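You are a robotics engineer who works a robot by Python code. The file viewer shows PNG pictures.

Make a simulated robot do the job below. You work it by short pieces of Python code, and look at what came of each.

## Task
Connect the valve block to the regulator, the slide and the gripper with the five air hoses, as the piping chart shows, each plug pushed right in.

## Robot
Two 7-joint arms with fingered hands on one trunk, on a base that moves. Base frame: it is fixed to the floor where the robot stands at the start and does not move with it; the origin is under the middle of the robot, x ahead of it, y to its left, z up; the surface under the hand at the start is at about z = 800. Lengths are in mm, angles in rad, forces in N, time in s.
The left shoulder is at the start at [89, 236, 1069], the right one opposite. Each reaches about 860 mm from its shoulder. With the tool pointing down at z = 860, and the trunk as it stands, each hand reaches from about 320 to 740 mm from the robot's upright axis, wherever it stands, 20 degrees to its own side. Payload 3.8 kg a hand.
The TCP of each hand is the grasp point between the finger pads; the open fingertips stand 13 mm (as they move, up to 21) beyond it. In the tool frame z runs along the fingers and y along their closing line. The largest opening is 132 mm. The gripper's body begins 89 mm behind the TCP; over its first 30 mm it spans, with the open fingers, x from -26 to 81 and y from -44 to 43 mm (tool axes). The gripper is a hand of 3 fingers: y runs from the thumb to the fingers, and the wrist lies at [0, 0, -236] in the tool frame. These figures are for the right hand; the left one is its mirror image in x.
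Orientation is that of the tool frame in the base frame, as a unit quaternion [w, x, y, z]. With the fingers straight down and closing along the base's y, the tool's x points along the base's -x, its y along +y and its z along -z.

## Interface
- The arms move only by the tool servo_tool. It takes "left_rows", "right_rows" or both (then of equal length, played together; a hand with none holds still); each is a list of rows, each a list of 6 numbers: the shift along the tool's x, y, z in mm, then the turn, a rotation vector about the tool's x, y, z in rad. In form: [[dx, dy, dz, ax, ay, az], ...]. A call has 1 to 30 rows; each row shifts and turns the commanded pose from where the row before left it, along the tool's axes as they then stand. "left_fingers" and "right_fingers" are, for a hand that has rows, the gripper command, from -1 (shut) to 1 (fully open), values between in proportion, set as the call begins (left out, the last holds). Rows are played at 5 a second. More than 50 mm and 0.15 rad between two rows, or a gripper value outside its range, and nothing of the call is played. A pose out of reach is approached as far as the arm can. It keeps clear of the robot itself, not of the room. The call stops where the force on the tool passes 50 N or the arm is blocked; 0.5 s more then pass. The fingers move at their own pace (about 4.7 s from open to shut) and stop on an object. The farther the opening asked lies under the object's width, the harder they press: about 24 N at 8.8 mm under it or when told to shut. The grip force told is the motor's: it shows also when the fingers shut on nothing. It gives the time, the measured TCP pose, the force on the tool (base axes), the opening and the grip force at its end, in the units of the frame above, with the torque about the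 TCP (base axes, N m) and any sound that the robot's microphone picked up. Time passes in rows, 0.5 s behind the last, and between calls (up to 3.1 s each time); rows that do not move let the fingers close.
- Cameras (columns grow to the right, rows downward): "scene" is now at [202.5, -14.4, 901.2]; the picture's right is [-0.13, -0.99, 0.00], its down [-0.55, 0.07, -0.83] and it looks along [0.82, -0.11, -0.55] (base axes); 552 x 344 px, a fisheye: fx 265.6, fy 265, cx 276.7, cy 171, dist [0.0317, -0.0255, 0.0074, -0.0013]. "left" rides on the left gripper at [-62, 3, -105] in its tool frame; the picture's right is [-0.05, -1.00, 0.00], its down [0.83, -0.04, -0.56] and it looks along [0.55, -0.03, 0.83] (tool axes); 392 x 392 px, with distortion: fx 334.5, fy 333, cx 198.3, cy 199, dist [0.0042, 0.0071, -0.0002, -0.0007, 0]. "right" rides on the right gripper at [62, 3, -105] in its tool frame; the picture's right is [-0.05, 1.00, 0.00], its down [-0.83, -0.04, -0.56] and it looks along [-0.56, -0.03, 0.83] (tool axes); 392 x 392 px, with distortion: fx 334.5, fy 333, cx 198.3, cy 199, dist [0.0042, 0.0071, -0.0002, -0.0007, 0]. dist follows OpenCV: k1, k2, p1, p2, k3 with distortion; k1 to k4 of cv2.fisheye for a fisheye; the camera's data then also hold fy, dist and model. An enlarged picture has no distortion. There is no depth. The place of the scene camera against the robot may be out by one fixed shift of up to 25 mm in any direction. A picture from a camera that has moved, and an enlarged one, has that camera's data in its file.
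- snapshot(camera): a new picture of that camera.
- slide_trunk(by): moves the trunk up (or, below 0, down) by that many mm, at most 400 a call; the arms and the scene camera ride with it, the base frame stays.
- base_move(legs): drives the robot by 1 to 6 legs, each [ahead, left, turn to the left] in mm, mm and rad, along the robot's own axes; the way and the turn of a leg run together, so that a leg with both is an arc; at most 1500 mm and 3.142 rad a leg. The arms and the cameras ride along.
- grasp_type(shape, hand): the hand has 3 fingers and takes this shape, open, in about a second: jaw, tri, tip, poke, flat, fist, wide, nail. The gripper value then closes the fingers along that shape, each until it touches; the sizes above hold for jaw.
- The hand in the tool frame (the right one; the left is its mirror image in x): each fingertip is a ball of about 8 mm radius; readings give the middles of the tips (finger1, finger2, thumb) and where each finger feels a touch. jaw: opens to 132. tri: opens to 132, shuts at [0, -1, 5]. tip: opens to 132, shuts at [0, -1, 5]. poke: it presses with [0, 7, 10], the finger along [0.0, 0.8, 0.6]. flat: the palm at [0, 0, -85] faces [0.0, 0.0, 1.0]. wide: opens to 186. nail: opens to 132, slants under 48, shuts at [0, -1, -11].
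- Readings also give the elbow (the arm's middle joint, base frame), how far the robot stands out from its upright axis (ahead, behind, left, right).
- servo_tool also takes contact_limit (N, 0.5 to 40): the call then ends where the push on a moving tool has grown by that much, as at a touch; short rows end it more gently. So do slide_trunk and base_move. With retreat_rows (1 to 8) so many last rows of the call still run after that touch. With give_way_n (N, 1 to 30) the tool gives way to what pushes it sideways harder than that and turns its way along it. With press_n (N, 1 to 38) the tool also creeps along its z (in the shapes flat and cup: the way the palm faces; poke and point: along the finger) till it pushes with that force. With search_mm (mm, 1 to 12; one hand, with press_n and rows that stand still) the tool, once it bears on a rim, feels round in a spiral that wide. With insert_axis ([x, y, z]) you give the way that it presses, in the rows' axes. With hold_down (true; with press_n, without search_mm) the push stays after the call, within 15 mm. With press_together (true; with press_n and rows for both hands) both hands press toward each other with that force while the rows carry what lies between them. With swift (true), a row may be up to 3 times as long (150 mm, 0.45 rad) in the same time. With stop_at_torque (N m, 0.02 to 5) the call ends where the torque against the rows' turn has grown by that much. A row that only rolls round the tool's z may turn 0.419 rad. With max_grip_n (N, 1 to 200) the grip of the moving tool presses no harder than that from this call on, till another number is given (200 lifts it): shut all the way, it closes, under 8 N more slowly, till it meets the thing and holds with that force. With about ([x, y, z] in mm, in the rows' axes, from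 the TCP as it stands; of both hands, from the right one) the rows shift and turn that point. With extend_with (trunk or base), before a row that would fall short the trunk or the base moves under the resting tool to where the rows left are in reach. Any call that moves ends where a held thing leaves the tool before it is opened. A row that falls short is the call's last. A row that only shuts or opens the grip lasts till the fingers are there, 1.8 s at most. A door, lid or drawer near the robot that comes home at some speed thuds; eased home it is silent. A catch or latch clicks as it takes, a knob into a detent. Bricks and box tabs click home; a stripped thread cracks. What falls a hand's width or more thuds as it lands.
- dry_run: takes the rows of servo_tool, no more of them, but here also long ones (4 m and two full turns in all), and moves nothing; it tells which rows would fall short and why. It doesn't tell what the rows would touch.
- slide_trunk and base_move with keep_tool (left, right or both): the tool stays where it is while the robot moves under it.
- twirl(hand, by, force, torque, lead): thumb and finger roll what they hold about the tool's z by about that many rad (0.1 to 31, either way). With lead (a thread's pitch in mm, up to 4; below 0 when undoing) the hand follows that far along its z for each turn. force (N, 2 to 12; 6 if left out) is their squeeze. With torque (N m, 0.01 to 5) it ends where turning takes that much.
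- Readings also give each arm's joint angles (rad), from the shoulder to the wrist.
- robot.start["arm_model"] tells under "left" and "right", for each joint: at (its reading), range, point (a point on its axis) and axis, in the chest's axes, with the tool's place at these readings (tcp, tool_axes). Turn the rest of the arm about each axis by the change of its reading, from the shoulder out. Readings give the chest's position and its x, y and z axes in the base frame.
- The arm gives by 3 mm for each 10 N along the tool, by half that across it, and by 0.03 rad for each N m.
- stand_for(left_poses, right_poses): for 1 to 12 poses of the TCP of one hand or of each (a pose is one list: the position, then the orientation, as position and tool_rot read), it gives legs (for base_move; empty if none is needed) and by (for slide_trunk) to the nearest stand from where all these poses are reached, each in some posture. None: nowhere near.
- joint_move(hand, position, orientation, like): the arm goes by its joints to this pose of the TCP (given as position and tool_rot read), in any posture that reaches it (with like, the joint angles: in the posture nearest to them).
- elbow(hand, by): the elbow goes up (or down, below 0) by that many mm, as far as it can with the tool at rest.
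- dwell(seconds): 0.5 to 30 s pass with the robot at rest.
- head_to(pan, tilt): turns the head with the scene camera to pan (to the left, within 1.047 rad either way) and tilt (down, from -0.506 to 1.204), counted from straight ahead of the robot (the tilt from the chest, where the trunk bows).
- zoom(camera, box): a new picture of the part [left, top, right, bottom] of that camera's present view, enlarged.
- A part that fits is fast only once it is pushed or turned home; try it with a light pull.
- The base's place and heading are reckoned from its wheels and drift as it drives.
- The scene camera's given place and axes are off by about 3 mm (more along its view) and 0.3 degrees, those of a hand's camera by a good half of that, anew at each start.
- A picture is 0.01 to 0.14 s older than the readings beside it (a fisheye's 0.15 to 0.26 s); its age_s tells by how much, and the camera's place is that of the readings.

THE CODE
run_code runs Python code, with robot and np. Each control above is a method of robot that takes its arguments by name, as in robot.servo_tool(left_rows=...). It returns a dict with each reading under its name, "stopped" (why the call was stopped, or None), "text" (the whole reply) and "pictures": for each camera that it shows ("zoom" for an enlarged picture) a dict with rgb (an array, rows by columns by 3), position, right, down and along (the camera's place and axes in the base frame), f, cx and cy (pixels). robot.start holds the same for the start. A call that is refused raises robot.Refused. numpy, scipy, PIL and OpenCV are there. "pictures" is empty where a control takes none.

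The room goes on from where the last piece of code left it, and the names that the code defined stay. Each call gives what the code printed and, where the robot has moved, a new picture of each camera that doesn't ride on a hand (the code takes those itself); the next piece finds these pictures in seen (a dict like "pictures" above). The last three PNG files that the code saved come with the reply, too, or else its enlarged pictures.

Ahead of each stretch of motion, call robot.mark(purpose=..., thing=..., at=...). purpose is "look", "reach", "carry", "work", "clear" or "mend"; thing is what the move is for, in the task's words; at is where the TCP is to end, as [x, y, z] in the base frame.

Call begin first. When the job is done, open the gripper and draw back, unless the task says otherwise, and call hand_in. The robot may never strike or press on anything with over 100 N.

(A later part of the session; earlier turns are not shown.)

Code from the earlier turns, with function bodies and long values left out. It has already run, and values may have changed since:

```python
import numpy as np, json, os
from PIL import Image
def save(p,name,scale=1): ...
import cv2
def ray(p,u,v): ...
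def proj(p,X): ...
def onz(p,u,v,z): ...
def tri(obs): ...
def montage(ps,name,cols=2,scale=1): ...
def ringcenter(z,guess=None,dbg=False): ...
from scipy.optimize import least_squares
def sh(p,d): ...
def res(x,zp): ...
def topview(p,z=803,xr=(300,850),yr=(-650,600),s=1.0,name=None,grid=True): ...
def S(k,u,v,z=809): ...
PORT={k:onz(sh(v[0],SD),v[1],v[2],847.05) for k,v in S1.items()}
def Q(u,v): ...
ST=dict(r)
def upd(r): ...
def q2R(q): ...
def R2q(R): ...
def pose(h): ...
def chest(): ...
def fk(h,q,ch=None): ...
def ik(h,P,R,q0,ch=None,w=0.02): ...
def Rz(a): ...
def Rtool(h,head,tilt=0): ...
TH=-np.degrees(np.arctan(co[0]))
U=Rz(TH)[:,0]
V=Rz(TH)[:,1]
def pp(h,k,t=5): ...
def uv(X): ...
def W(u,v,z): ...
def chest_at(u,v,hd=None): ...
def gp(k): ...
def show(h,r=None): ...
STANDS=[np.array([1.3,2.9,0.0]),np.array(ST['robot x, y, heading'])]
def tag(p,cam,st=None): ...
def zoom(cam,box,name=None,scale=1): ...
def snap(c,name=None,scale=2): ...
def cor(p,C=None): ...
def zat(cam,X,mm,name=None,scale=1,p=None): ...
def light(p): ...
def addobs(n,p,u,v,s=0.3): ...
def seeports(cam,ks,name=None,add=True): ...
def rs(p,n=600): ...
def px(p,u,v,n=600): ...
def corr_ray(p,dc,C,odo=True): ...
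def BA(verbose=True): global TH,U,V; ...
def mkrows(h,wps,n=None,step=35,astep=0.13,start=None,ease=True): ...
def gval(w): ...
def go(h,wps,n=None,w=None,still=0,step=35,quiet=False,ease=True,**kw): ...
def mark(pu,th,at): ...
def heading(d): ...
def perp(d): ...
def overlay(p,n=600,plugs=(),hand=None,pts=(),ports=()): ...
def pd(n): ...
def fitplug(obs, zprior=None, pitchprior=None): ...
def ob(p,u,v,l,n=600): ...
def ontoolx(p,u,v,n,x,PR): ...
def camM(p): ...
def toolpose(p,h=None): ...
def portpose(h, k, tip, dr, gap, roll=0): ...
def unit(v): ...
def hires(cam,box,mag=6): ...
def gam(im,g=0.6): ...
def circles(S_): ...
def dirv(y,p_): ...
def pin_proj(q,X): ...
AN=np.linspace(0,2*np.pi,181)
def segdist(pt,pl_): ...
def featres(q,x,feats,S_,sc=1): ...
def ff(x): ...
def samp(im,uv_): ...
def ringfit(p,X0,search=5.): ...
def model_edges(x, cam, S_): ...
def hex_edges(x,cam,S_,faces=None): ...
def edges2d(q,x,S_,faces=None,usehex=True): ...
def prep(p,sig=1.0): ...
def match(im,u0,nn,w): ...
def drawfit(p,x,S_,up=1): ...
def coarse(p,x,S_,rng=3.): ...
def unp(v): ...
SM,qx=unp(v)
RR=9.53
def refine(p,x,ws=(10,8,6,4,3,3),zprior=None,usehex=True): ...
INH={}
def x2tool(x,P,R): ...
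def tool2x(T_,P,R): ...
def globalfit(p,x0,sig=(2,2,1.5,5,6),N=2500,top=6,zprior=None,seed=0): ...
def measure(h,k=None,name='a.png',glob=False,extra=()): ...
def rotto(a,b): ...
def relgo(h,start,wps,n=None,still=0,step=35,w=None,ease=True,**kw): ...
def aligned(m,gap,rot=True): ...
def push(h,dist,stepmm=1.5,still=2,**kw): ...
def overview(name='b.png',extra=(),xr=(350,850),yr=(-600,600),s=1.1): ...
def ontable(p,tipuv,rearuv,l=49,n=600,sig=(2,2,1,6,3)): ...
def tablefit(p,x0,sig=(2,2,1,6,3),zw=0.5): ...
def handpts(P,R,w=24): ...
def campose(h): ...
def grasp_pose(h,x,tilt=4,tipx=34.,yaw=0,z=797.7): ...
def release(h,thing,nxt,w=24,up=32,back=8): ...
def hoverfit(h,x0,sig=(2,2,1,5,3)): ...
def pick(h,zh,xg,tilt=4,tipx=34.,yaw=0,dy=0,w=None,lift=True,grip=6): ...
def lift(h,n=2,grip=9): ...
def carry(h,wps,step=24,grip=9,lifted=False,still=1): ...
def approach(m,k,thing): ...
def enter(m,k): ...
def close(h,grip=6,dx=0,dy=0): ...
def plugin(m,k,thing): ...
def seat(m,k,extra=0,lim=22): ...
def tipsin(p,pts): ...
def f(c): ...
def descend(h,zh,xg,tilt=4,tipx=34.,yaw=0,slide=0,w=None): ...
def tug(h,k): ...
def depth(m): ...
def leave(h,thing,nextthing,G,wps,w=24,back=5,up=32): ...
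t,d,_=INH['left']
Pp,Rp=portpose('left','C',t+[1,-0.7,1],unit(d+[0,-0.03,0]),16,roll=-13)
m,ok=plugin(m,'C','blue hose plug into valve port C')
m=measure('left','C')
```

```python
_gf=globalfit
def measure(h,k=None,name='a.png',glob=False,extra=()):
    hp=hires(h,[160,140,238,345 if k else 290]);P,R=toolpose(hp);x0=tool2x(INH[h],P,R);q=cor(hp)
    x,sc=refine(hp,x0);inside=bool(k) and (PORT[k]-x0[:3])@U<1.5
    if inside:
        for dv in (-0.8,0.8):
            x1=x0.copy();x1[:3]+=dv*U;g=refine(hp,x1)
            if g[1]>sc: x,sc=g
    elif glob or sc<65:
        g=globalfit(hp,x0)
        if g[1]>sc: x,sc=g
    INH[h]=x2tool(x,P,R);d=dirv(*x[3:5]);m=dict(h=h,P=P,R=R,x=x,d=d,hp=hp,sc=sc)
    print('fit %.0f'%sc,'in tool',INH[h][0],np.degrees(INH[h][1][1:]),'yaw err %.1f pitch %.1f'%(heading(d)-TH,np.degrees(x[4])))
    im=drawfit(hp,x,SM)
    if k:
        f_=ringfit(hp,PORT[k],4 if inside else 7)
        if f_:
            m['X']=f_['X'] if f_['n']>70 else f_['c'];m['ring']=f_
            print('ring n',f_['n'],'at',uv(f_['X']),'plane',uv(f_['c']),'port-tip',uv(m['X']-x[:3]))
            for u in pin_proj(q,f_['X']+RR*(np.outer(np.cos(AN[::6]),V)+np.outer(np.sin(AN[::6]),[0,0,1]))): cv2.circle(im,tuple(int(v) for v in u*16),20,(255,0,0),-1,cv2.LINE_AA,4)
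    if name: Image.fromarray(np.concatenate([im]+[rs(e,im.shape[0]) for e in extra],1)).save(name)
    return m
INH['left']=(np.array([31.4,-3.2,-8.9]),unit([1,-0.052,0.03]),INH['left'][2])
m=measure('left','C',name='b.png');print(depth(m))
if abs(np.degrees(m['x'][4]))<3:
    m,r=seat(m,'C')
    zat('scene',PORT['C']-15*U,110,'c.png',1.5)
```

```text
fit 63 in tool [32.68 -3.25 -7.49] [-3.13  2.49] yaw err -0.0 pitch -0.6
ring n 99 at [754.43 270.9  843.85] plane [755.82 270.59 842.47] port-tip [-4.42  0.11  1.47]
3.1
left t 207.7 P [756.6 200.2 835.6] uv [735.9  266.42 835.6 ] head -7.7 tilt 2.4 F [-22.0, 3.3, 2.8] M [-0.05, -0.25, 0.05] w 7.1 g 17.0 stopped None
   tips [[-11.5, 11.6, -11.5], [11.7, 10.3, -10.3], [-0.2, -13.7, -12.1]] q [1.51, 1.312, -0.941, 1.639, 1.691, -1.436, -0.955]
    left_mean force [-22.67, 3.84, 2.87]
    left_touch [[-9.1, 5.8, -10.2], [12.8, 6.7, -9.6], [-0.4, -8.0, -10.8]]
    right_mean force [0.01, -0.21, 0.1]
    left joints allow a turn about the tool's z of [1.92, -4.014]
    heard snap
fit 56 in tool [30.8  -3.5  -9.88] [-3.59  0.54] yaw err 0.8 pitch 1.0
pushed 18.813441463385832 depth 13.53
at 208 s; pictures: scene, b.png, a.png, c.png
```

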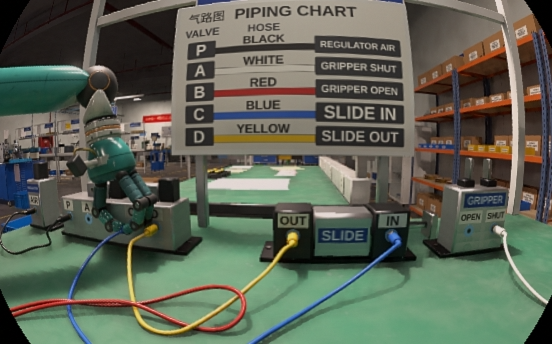

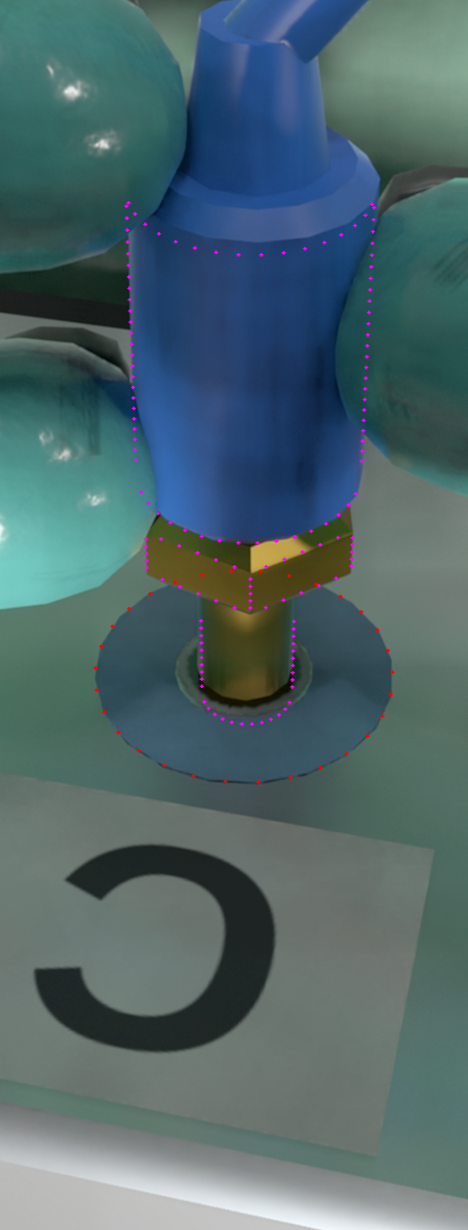

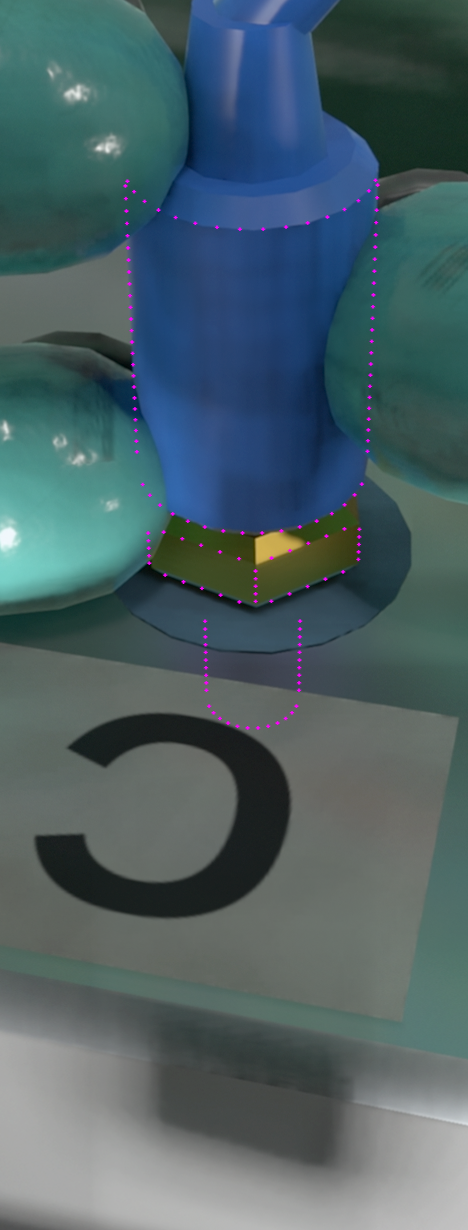

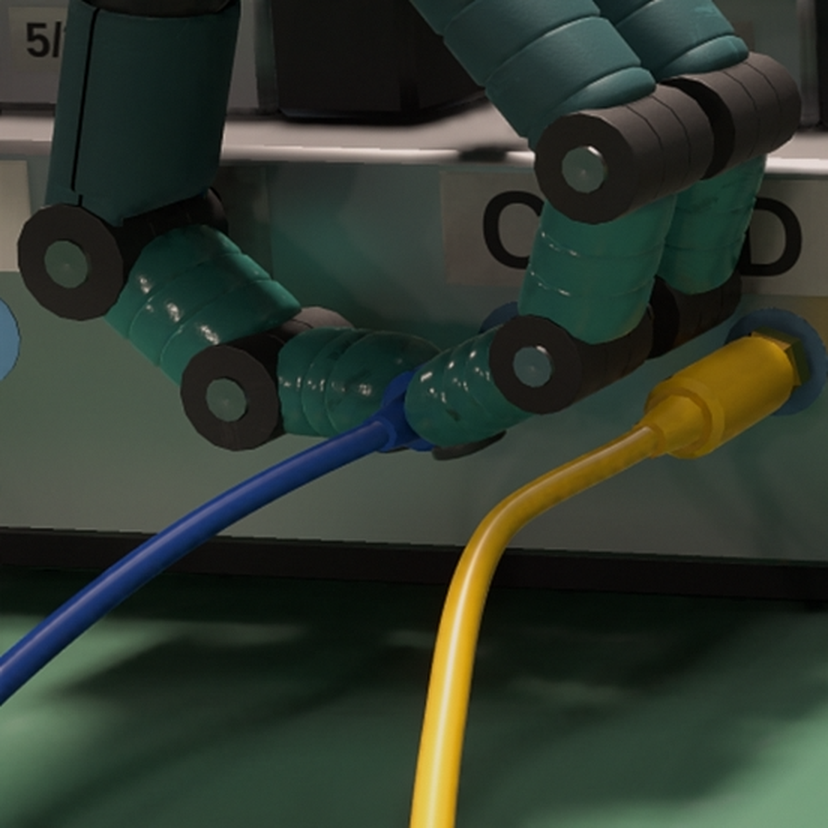

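```python
m=tug('left','C')
def seatcheck(cam,k):
    z=zat(cam,PORT[k]-14*U,62);q=cor(z);im=prep(z)
    w=q['position']-PORT[k];w=unit(w-U*(w@U));e2=np.cross(U,w);an=np.radians(np.linspace(-85,85,60));E=np.outer(np.cos(an),w)+np.outer(np.sin(an),e2)
    bl=im[...,2]-im[...,0];c=PORT[k]
    for rng,st,hh in ((5,.25,.4),(.5,.04,.15)):
        g=np.arange(-rng,rng+.001,st);cs=np.array([c+a*V+[0,0,b] for a in g for b in g])
        c=cs[np.clip(samp(bl,pin_proj(q,cs[:,None]+(RR-hh)*E))-samp(bl,pin_proj(q,cs[:,None]+(RR+hh)*E)),-5,40).sum(1).argmax()]
    def mk(v): y,p_=np.radians(TH+v[1]),np.radians(v[2]);return np.r_[c+v[4]*e2+v[0]*dirv(y,p_),y,p_,np.radians(v[3])]
    keep=lambda n:np.r_[20:100,112:n]
    best=None
    for d0 in (12.5,13.3,14.1):
      for ro in (0,15,30,45):
        v=np.array([d0,0,0,ro,0.])
        for w_ in (7,5,3,2.5):
            u0,nn,fa=edges2d(q,mk(v),SM);i=keep(len(u0));mm,wt=match(im,u0[i],nn[i],w_)
            s=least_squares(lambda v:np.r_[((edges2d(q,mk(v),SM,fa)[0][i]-mm)*nn[i]).sum(1)*wt,v[4]*3,v[1]*.3,v[2]*.3],v,loss='cauchy',f_scale=0.8);v=s.x
        sc=(wt*np.exp(-(s.fun[:len(wt)]/np.maximum(wt,1e-3))**2)).sum()
        if best is None or sc>best[0]: best=(sc,v)
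    print(k,cam,'score %.0f depth %.2f yaw %.1f pitch %.1f'%(best[0],*best[1][:3]))
    return drawfit(z,mk(best[1]),SM,552/z['rgb'].shape[0])
montage([seatcheck('scene',k) for k in ('AIR','P','D','OUT','IN','SHUT')],'a.png',cols=3)
```

```text
left t 209.2 P [754.8 200.  835.7] uv [734.12 266.06 835.7 ] head -7.4 tilt 2.6 F [4.1, 0.6, 1.0] M [0.01, 0.02, -0.04] w 6.9 g 16.5 stopped None
   tips [[-12.0, 10.0, -10.7], [11.7, 10.3, -10.3], [0.2, -13.3, -13.2]] q [1.497, 1.33, -0.932, 1.669, 1.689, -1.424, -0.941]
    left_mean force [3.45, 0.02, 1.69]
    left_touch [[-7.8, 5.9, -10.4], [11.1, 4.5, -10.3], [-0.6, -6.7, -11.1]]
    right_mean force [-0.11, -0.23, 0.0]
    left joints allow a turn about the tool's z of [1.92, -3.84]
fit 56 in tool [32.58 -3.52 -9.2 ] [-3.77  1.19] yaw err 1.0 pitch 0.8
depth 13.41
AIR scene score 91 depth 13.98 yaw 0.5 pitch -0.4
P scene score 93 depth 13.91 yaw 0.9 pitch 0.4
D scene score 92 depth 13.88 yaw 0.8 pitch 0.3
OUT scene score 86 depth 13.65 yaw 0.5 pitch -0.5
IN scene score 84 depth 13.76 yaw -0.2 pitch 0.4
SHUT scene score 95 depth 13.97 yaw -1.4 pitch 0.4
at 209 s; pictures: scene, a.png
```

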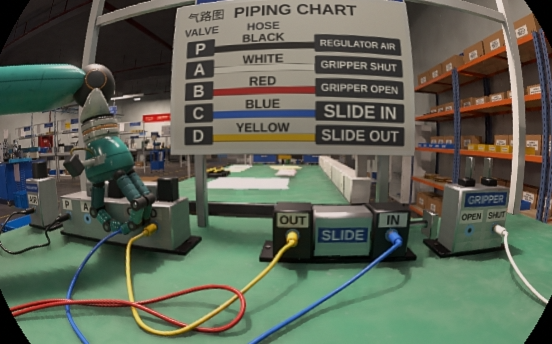

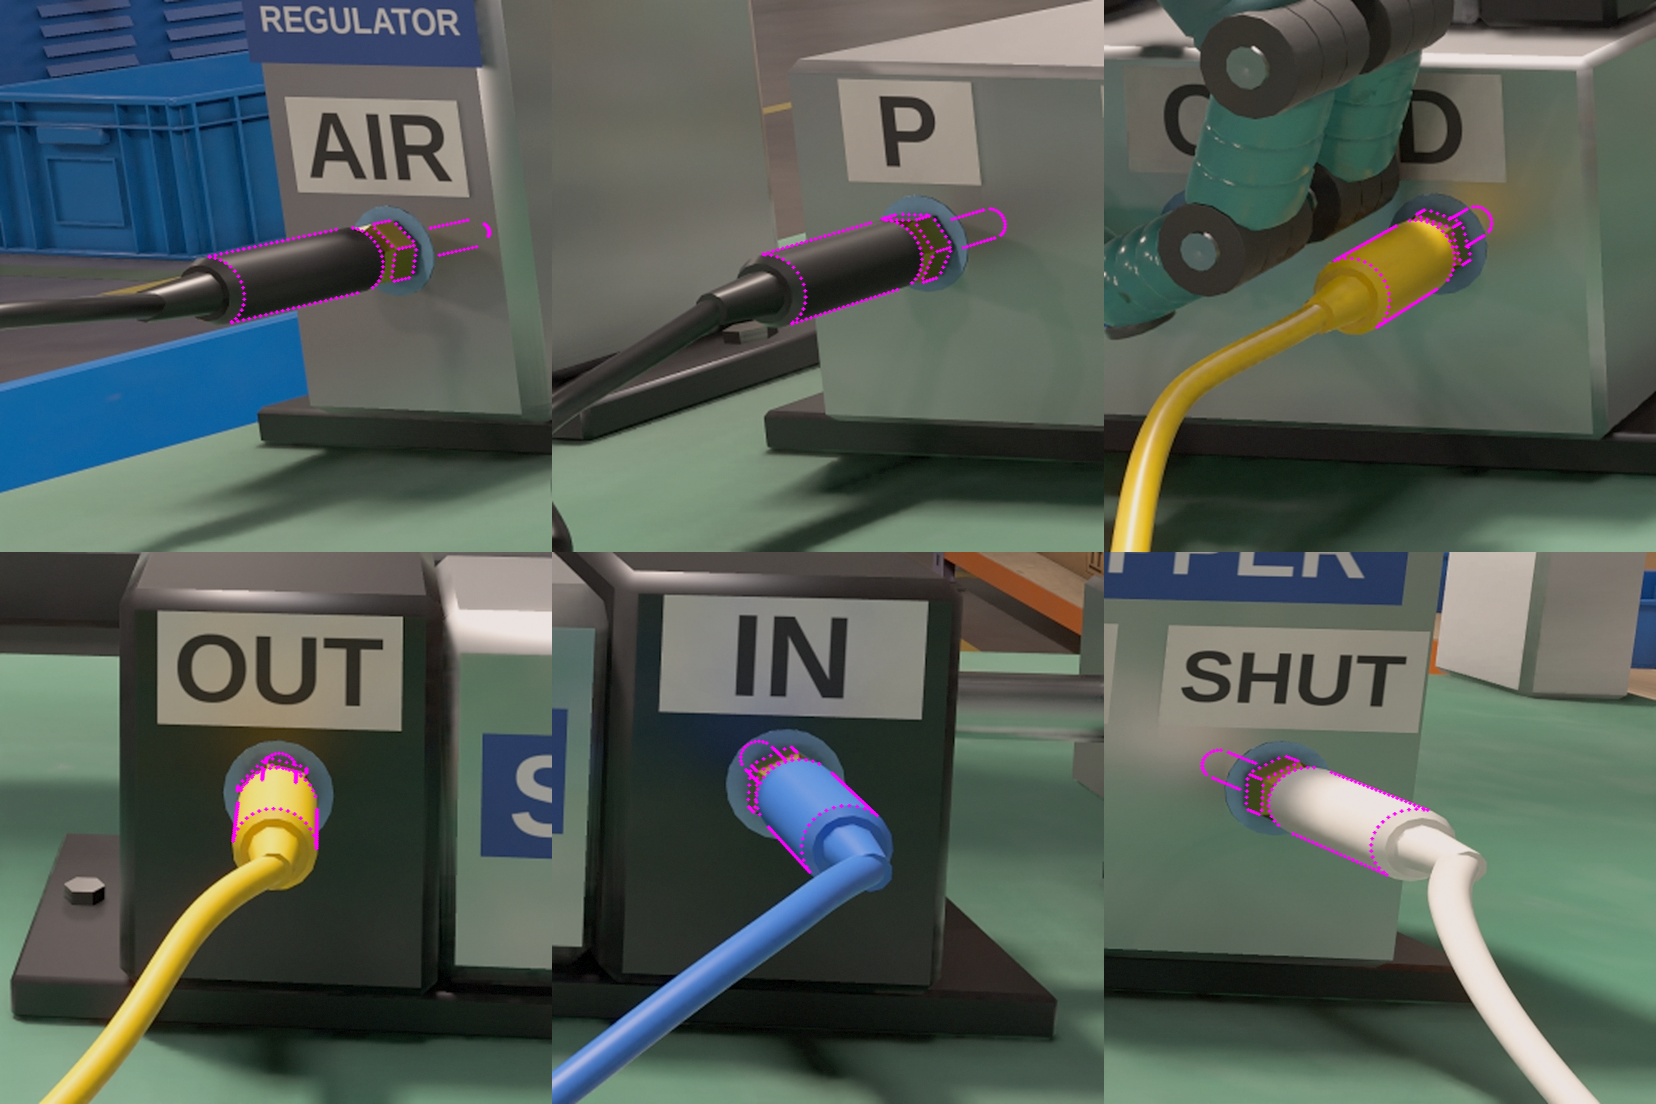

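```python
P,R=campose('left');A=W(640,335,905)
mark('clear','blue hose second plug',A)
rows=[[0.]*6]*3+mkrows('left',[(P-14*R[:,2]-1*U,None,1.5),(P+[0,0,34]+7*V-8*U,None,1.3),(A,Rtool('left',30,2))],start=(P,R))
r=upd(robot.servo_tool(left_rows=rows,left_fingers=gval(21.5)));show('left',r)
mark('look','red hose plugs',A)
r=upd(robot.head_to(pan=0.7,tilt=0.35))
snap('scene','a.png',2.5)
def overview(name='b.png',extra=(),xr=(320,850),yr=(-450,600),s=1.3):
    tl=[cor(snap('scene'))]+[cor(zoom('scene',[x,y,x+130,y+130])) for y in (120,214) for x in (10,110,210,310,410)]+[cor(e) for e in extra]
    return topview(tl,z=802.5,name=name,xr=xr,yr=yr,s=s)
overview();Image.fromarray(seatcheck('scene','C')).save('c.png')
```

```text
left t 213.3 P [663.4 275.  905.2] uv [636.44 332.67 905.2 ] head 29.7 tilt 2.3 F [-0.5, 0.5, -0.5] M [0.02, -0.04, -0.03] w 21.6 g 0.0 stopped None
   tips [[-11.7, 18.9, -11.3], [12.2, 19.2, -9.6], [0.1, -19.8, -11.8]] q [1.539, 1.644, -0.883, 2.04, 1.723, -1.611, -0.143]
    left joints allow a turn about the tool's z of [2.793, -3.142]
C scene score 36 depth 20.22 yaw -2.4 pitch 7.1
at 215 s; pictures: scene, a.png, b.png, c.png
```

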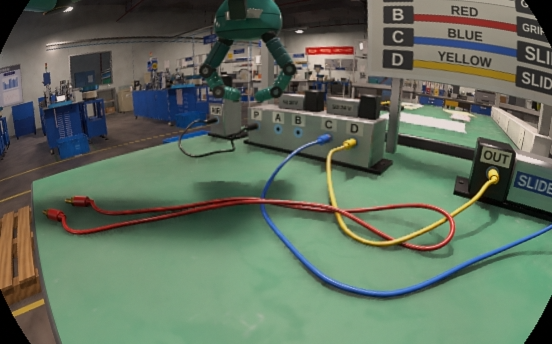

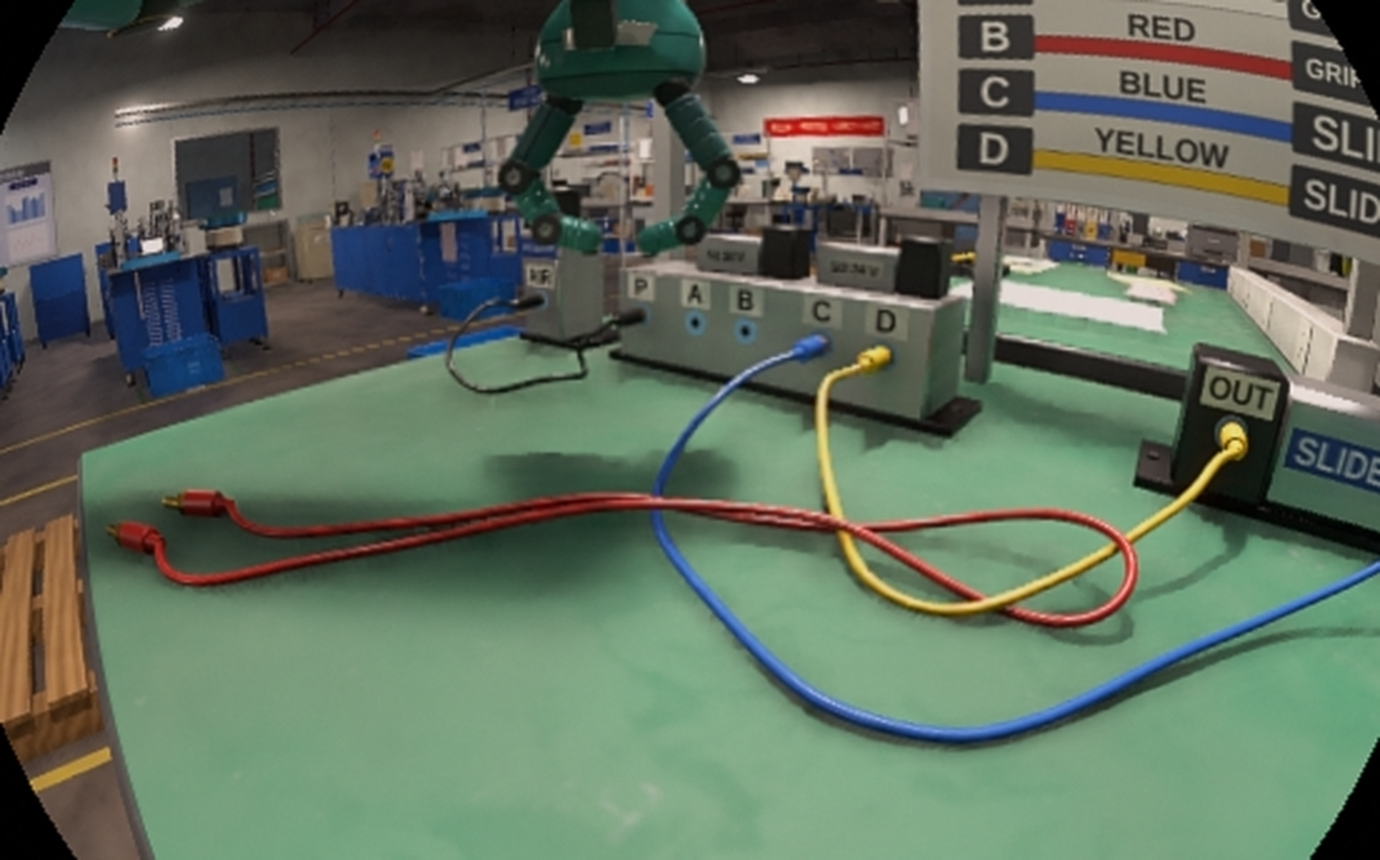

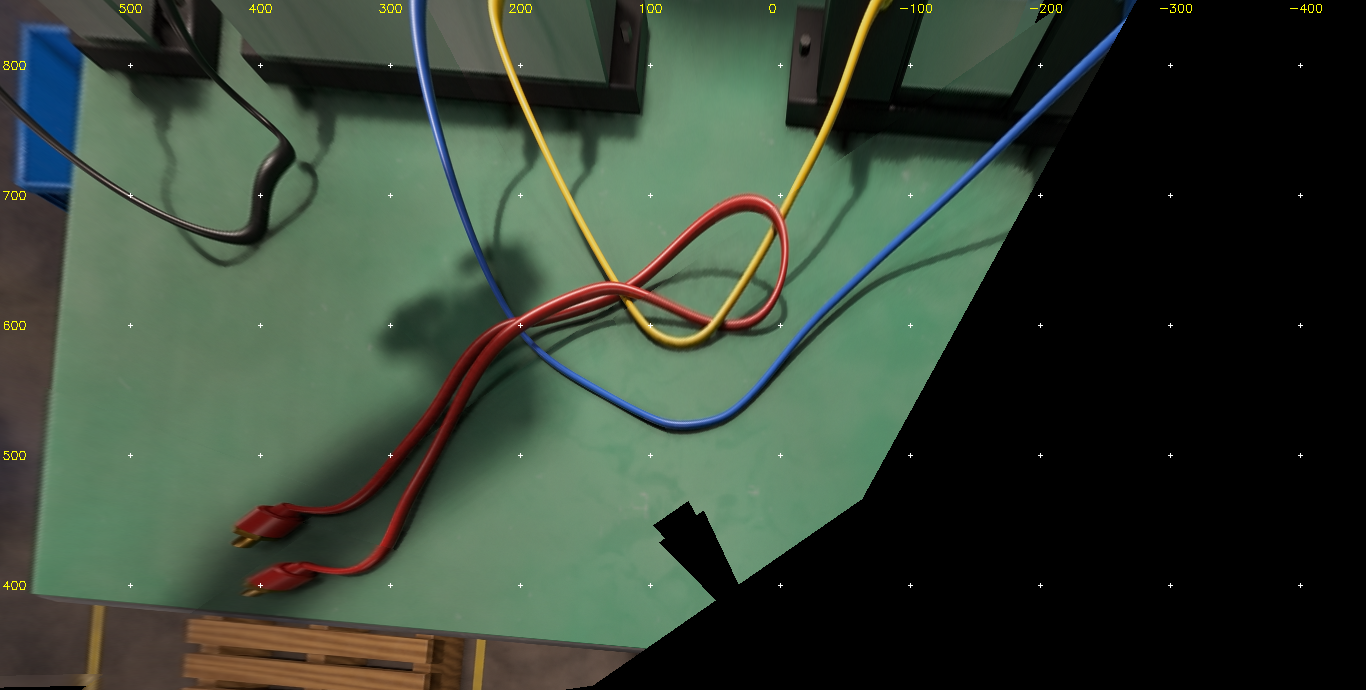

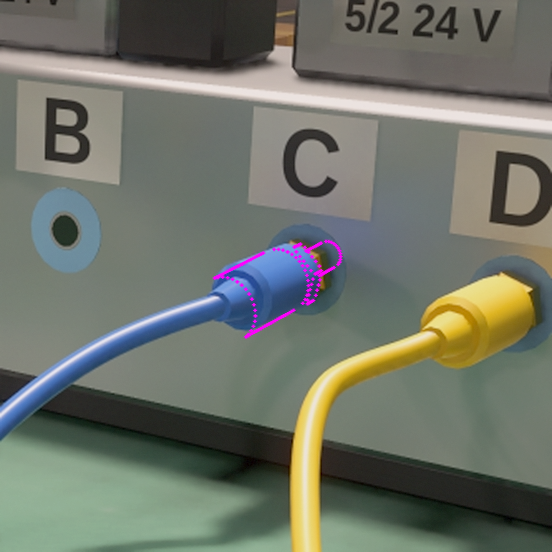

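```python
xs=[];ims=[]
for t0 in ([432,412,805],[395,402,805]):
    x0=np.r_[t0,np.radians(111),np.radians(-3),0];z=zat('scene',x0[:3]-20*dirv(*x0[3:5]),55);x=tablefit(z,x0,sig=(3,6,2,6,5));xs.append(x);ims.append(drawfit(z,x,SM))
xr1,xr2=xs
ims+=[zoom('scene',[230,170,300,240])['rgb'],zoom('scene',[310,160,470,320])['rgb']]
montage(ims,'a.png')
ch=chest_at(186,-142);q0=np.array(ST['left_joint angles'])
for x in xs:
    G,RG=grasp_pose('left',x,tilt=2);s=ik('left',G,RG,q0,ch);print(uv(G),s,uv(fk('left',s[0],ch)[2][3]))
for k,ro in (('B',0),('OPEN',-6),('A',-10)):
    Pp,Rp=portpose('left',k,[34,-4,-8],unit([1,-.1,.05]),-22,ro);print(k,ik('left',Pp,Rp,q0,ch))
```

```text
fit 98 tip [430.15 413.04 803.19] uv [391.88 449.51 803.19] head,pitch [127.63   0.37]
fit 117 tip [393.15 395.91 806.57] uv [356.55 429.17 806.57] head,pitch [116.31  -0.39]
[415.29 425.33 798.12] (array([ 1.35,  2.42, -1.64,  2.11,  1.86, -0.85,  0.66]), 0.0, 0.0) [ 200.03  365.54 1228.67]
[374.76 400.87 798.12] (array([ 1.41,  2.54, -1.75,  2.26,  1.76, -0.82,  0.5 ]), 0.0, 0.0) [ 162.78  348.09 1235.73]
B (array([ 1.46,  1.5 , -0.96,  1.38,  1.62, -1.49, -1.42]), 0.0, 0.0)
OPEN (array([ 1.99,  0.3 , -1.19,  1.07,  1.45, -1.52, -0.49]), 0.0, 0.0)
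A (array([ 1.39,  1.48, -0.87,  1.09,  1.77, -1.52, -1.71]), 0.0, 0.0)
at 215 s; pictures: a.png
```

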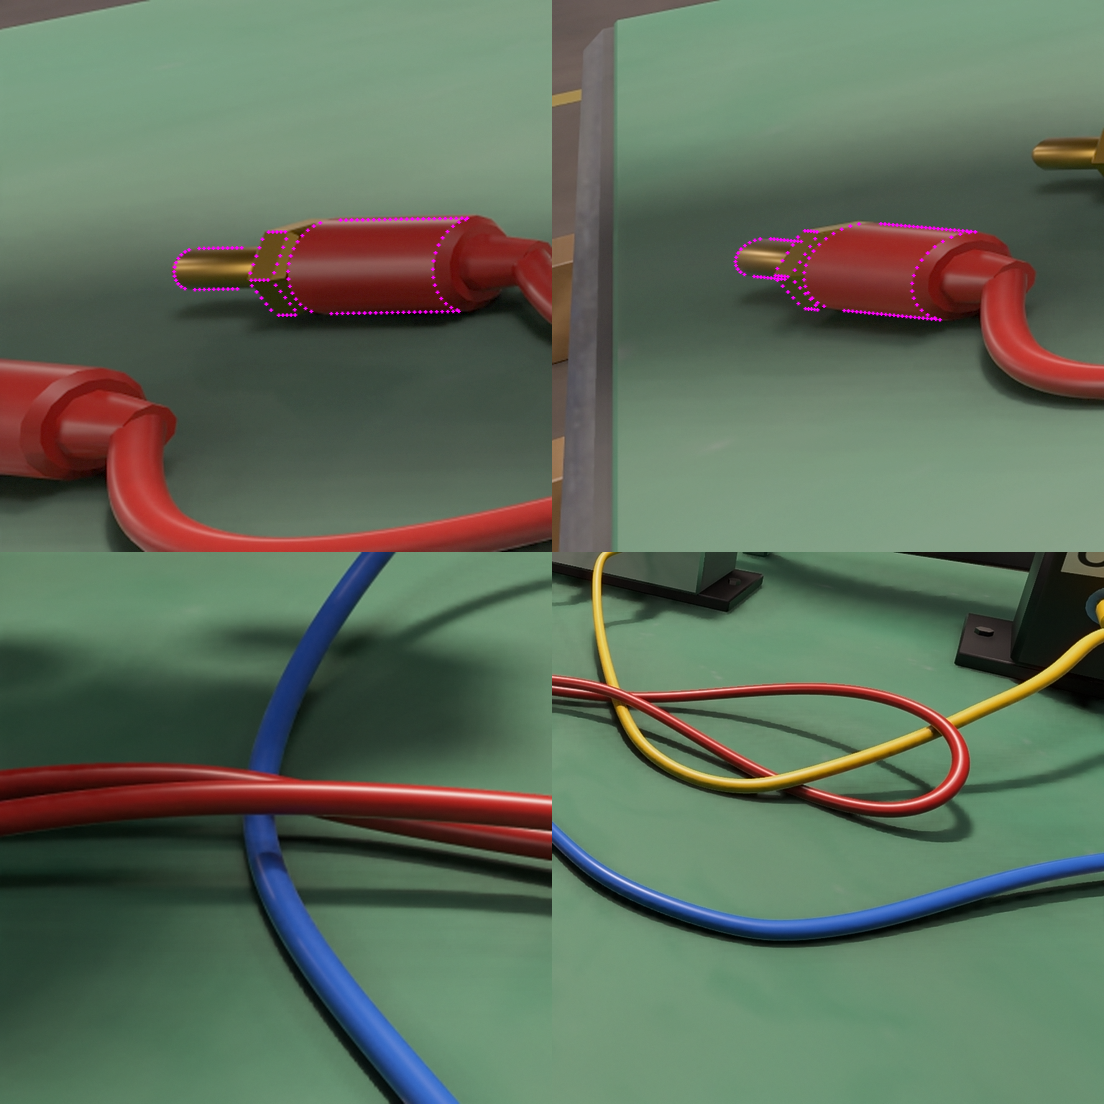

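```python
G,RG=grasp_pose('left',xr1,tilt=2.5)
mark('reach','red hose plug',G)
r=upd(robot.base_move(legs=[[-16,-142,0]],keep_tool='left'));show('left',r)
print(r['robot x, y, heading'],uv(r['robot x, y, heading']),r['right_position'])
STANDS.append(np.array(r['robot x, y, heading']))
for k in ('A','B'):
    f_=ringfit(zat('scene',PORT[k],60),PORT[k],10);print(k,uv(f_['c'])-uv(PORT[k]),uv(f_['X'])-uv(PORT[k]),f_['n'])
P,R=campose('left')
wps=[(W(520,400,885),Rtool('left',85,2)),(G+[0,0,50],RG),(G+[0,0,24],RG,2)]
print(robot.dry_run(left_rows=mkrows('left',wps+[(G,RG)],start=(P,R)))['text'])
G2,RG2=grasp_pose('left',xr2,tilt=2.5)
print(robot.dry_run(left_rows=mkrows('left',wps[:2]+[(G2,RG2)],start=(P,R)))['text'])
snap('scene','a.png',2.5);snap('left','b.png');
```

```text
left t 218.2 P [664.7 275.8 904.8] uv [637.66 333.59 904.8 ] head 30.0 tilt 2.0 F [0.8, 0.2, -0.1] M [-0.01, -0.04, 0.01] w 21.6 g 0.0 stopped None
   tips [[-11.7, 18.9, -11.3], [12.2, 19.2, -9.6], [0.1, -19.8, -11.8]] q [1.395, 1.82, -0.89, 1.726, 1.775, -1.518, -0.625]
[157.6, -156.0, -0.088] [ 170.8  -141.43   -0.09] [493.8, -544.2, 958.2]
A [ 0.   -0.39 -0.92] [ 0.75  0.47 -1.11] 120
B [ 0.   -0.29 -0.76] [ 1.44  1.19 -1.12] 120
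every row is in reach
left fingertips at the last pose, as now bent (base frame): [[471.0, 387.0, 808.0], [457.0, 406.0, 808.0], [433.0, 372.0, 810.0]]
every row is in reach
left fingertips at the last pose, as now bent (base frame): [[429.0, 361.0, 808.0], [418.0, 383.0, 808.0], [389.0, 354.0, 810.0]]
at 218 s; pictures: scene, a.png, b.png
```

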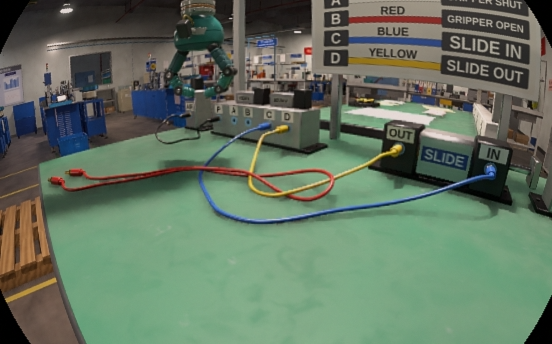

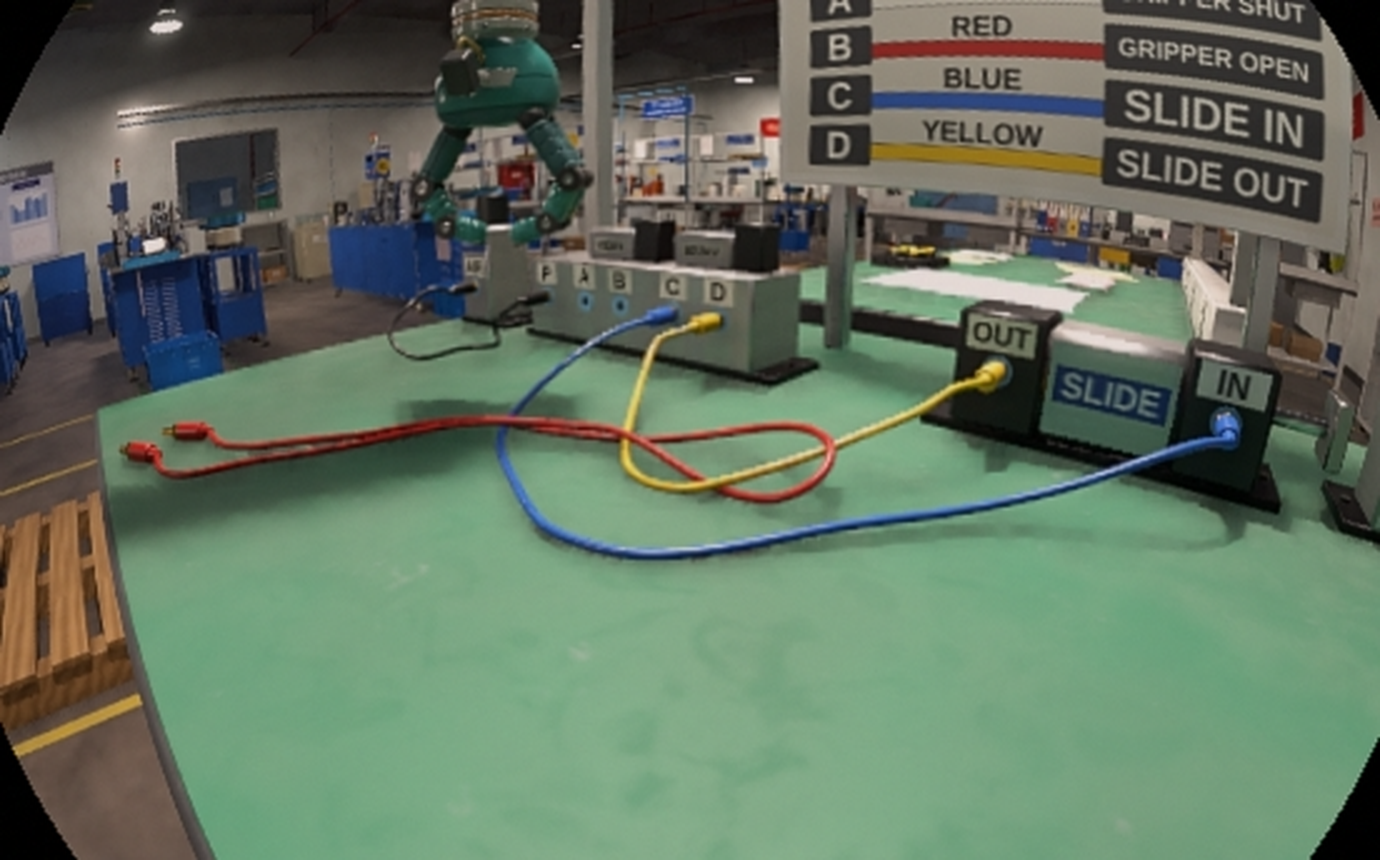

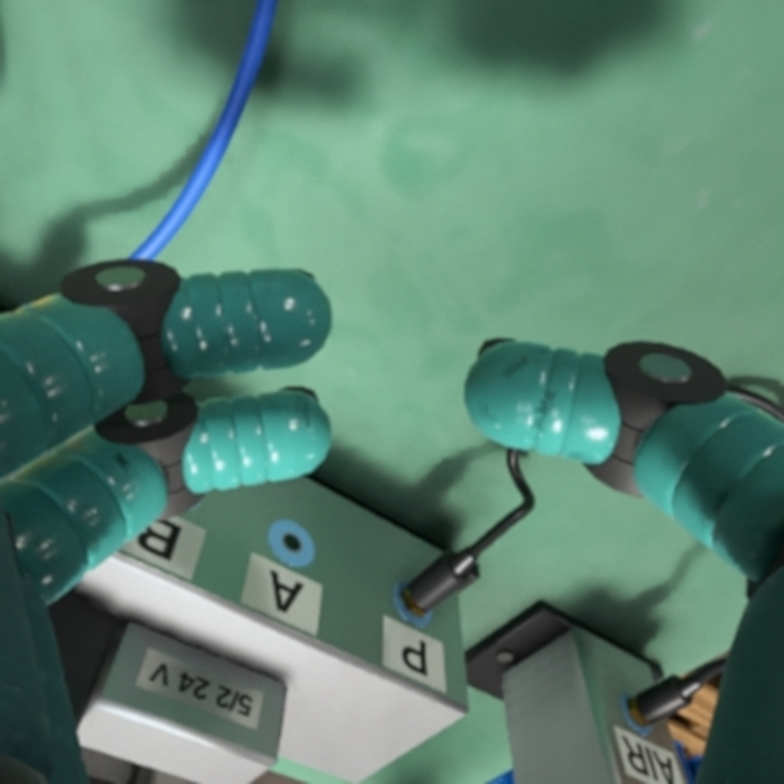

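```python
print(proj(cor(snap('scene')),[W(501,-72,806),W(511,-40,806)]))
pr5=snap('right','a.png');zoom('scene',[380,230,494,344],'b.png')
```

```text
[[407.77 307.61]
 [371.36 282.41]]
at 218 s; pictures: a.png, b.png
```

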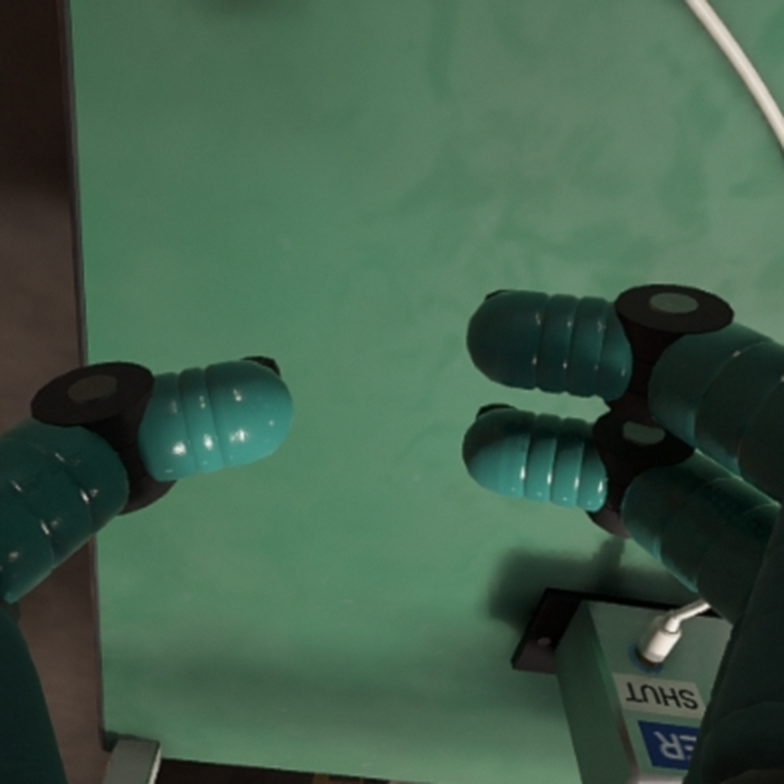

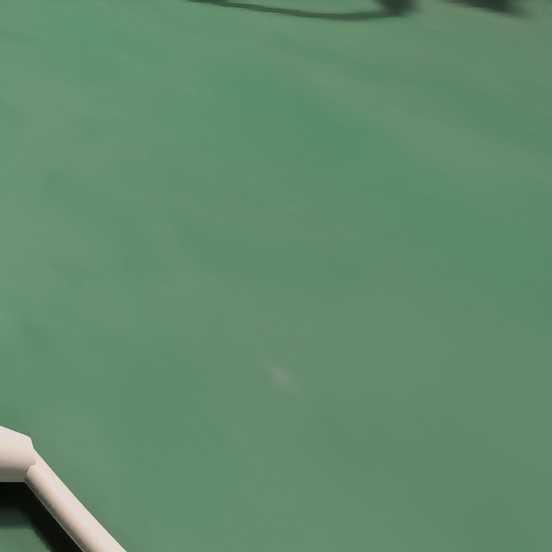

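```python
zw1=zoom('scene',[380,230,494,344]);print(uv(onz(cor(zw1),30,460,806)))
zw2=zoom('scene',[290,170,464,344]);
r=relgo('left',(P,R),wps,still=1,w=20)
zh,xg=hoverfit('left',xr1,sig=(3,5,1,5,3));P,R=toolpose(zh);print(x2tool(xg,P,R)[:2],x2tool(xr2,P,R)[:2])
montage([drawfit(zh,xg,SM),rs(snap('left'),800)],'a.png');montage([zw2,zoom('scene',[380,230,494,344])],'b.png')
```

```text
[448.76 -69.65 806.  ]
left t 222.0 P [448.5 385.2 822. ] uv [412.62 423.41 822.  ] head 127.6 tilt 2.4 F [0.0, -0.8, 0.1] M [-0.01, 0.01, -0.01] w 20.7 g 0.0 stopped None
   tips [[-12.5, 18.0, -11.3], [12.6, 17.6, -10.4], [0.2, -19.0, -11.9]] q [1.1, 2.426, -1.422, 2.098, 2.007, -0.81, 0.606]
    left joints allow a turn about the tool's z of [3.665, -2.793]
fit 94 tip [427.83 407.5  806.79] uv [390.06 443.79 806.79] head,pitch [127.43  -1.4 ]
(array([28.24, -3.19, 15.51]), array([1.  , 0.  , 0.07])) (array([ 40.11, -37.77,  16.18]), array([0.98, 0.19, 0.05]))
at 222 s; pictures: scene, a.png, b.png
```

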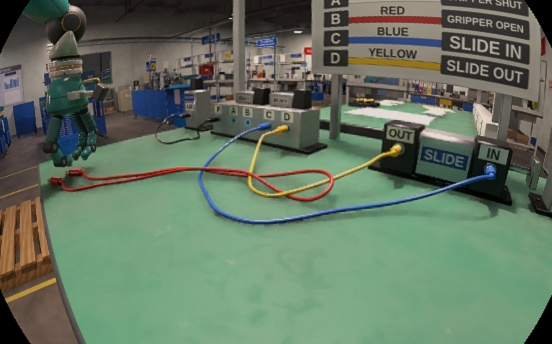

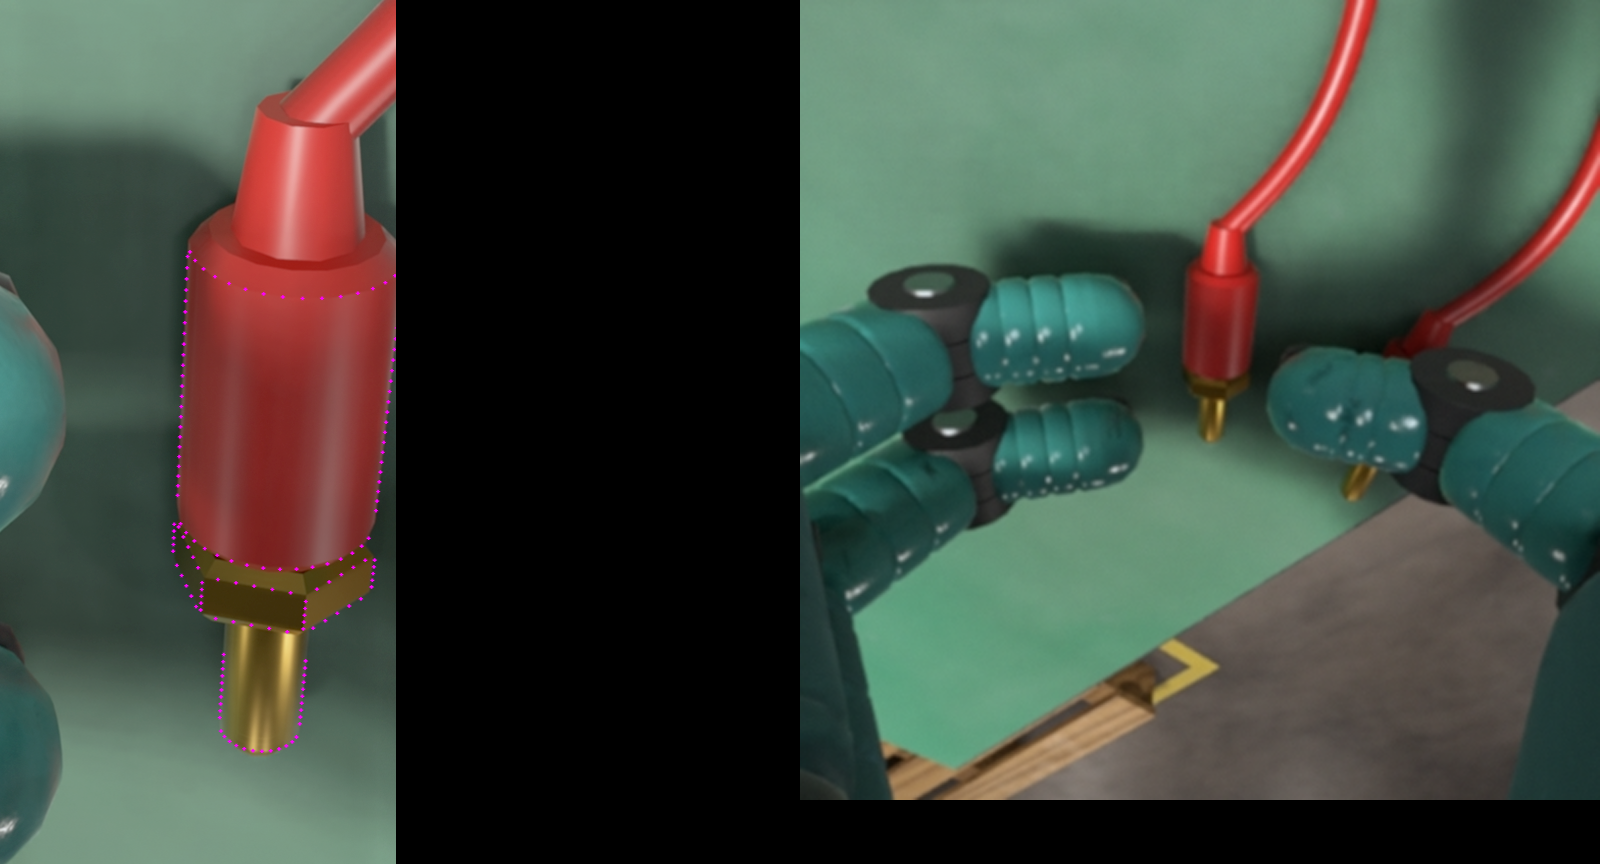

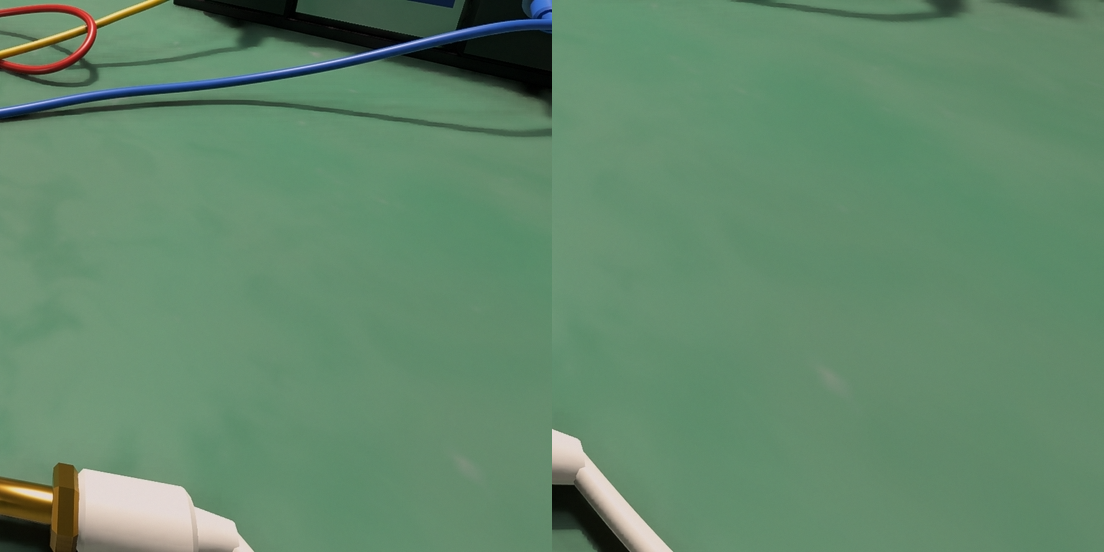

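```python
zh,xg=hoverfit('left',xg,sig=(1,1,1,2,2))
r=descend('left',zh,xg,tilt=2.5,tipx=34.0,slide=10.5)
m=measure('left',glob=True,name='b.png',extra=[snap('left')])
if r['left_position'][2]<800.5:
    e=INH['left'][0][0]-34.3
    m=close('left',dx=float(np.clip(e,-4,4)) if abs(e)>1.1 else 0)
```

```text
fit 100 tip [427.78 407.57 806.72] uv [390.01 443.86 806.72] head,pitch [127.42  -1.29]
left t 224.7 P [458.  386.1 797.4] uv [422.01 425.15 797.4 ] head 127.5 tilt 2.3 F [-0.6, -0.2, 1.1] M [0.02, -0.04, 0.0] w 20.1 g 0.0 stopped stopped in row 9 (left hand): the force on the tool changed by as much as was asked; the commanded pose now lies on the row's line, as far along as the tool got
   tips [[-12.5, 18.0, -11.3], [12.6, 17.6, -10.4], [0.2, -19.0, -11.9]] q [1.068, 2.351, -1.428, 2.07, 1.963, -0.763, 0.651]
    left_touch [[-15.2, 14.1, -2.7], None, None]
    left joints allow a turn about the tool's z of [3.665, -2.967]
    stopped in row 9 (left hand) the force on the tool changed by as much as was asked; the commanded pose now lies on the row's line, as far along as the tool got
expected contact 797.723348181889
fit 101 in tool [34.06 -3.8  -8.53] [-0.19  4.17] yaw err 132.8 pitch -1.8
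left t 227.2 P [458.9 386.1 797. ] uv [422.9  425.23 797.  ] head 127.4 tilt 2.4 F [0.2, -0.4, 2.9] M [-0.06, -0.02, -0.03] w 4.6 g 6.3 stopped None
   tips [[-12.0, 4.6, -11.0], [12.0, 10.8, -12.6], [0.4, -14.8, -11.1]] q [1.068, 2.349, -1.426, 2.068, 1.965, -0.764, 0.649]
    left_mean force [0.23, -0.17, 2.32]
    left_touch [[-7.6, 4.8, -6.8], [10.4, 4.7, -10.6], [-0.2, -8.6, -9.4]]
    right_mean force [-0.08, -0.1, 0.23]
    left joints allow a turn about the tool's z of [3.665, -2.967]
fit 73 in tool [35.1  -2.24 -7.99] [-0.84  3.33] yaw err 133.4 pitch -1.0
at 227 s; pictures: scene, b.png, a.png
```

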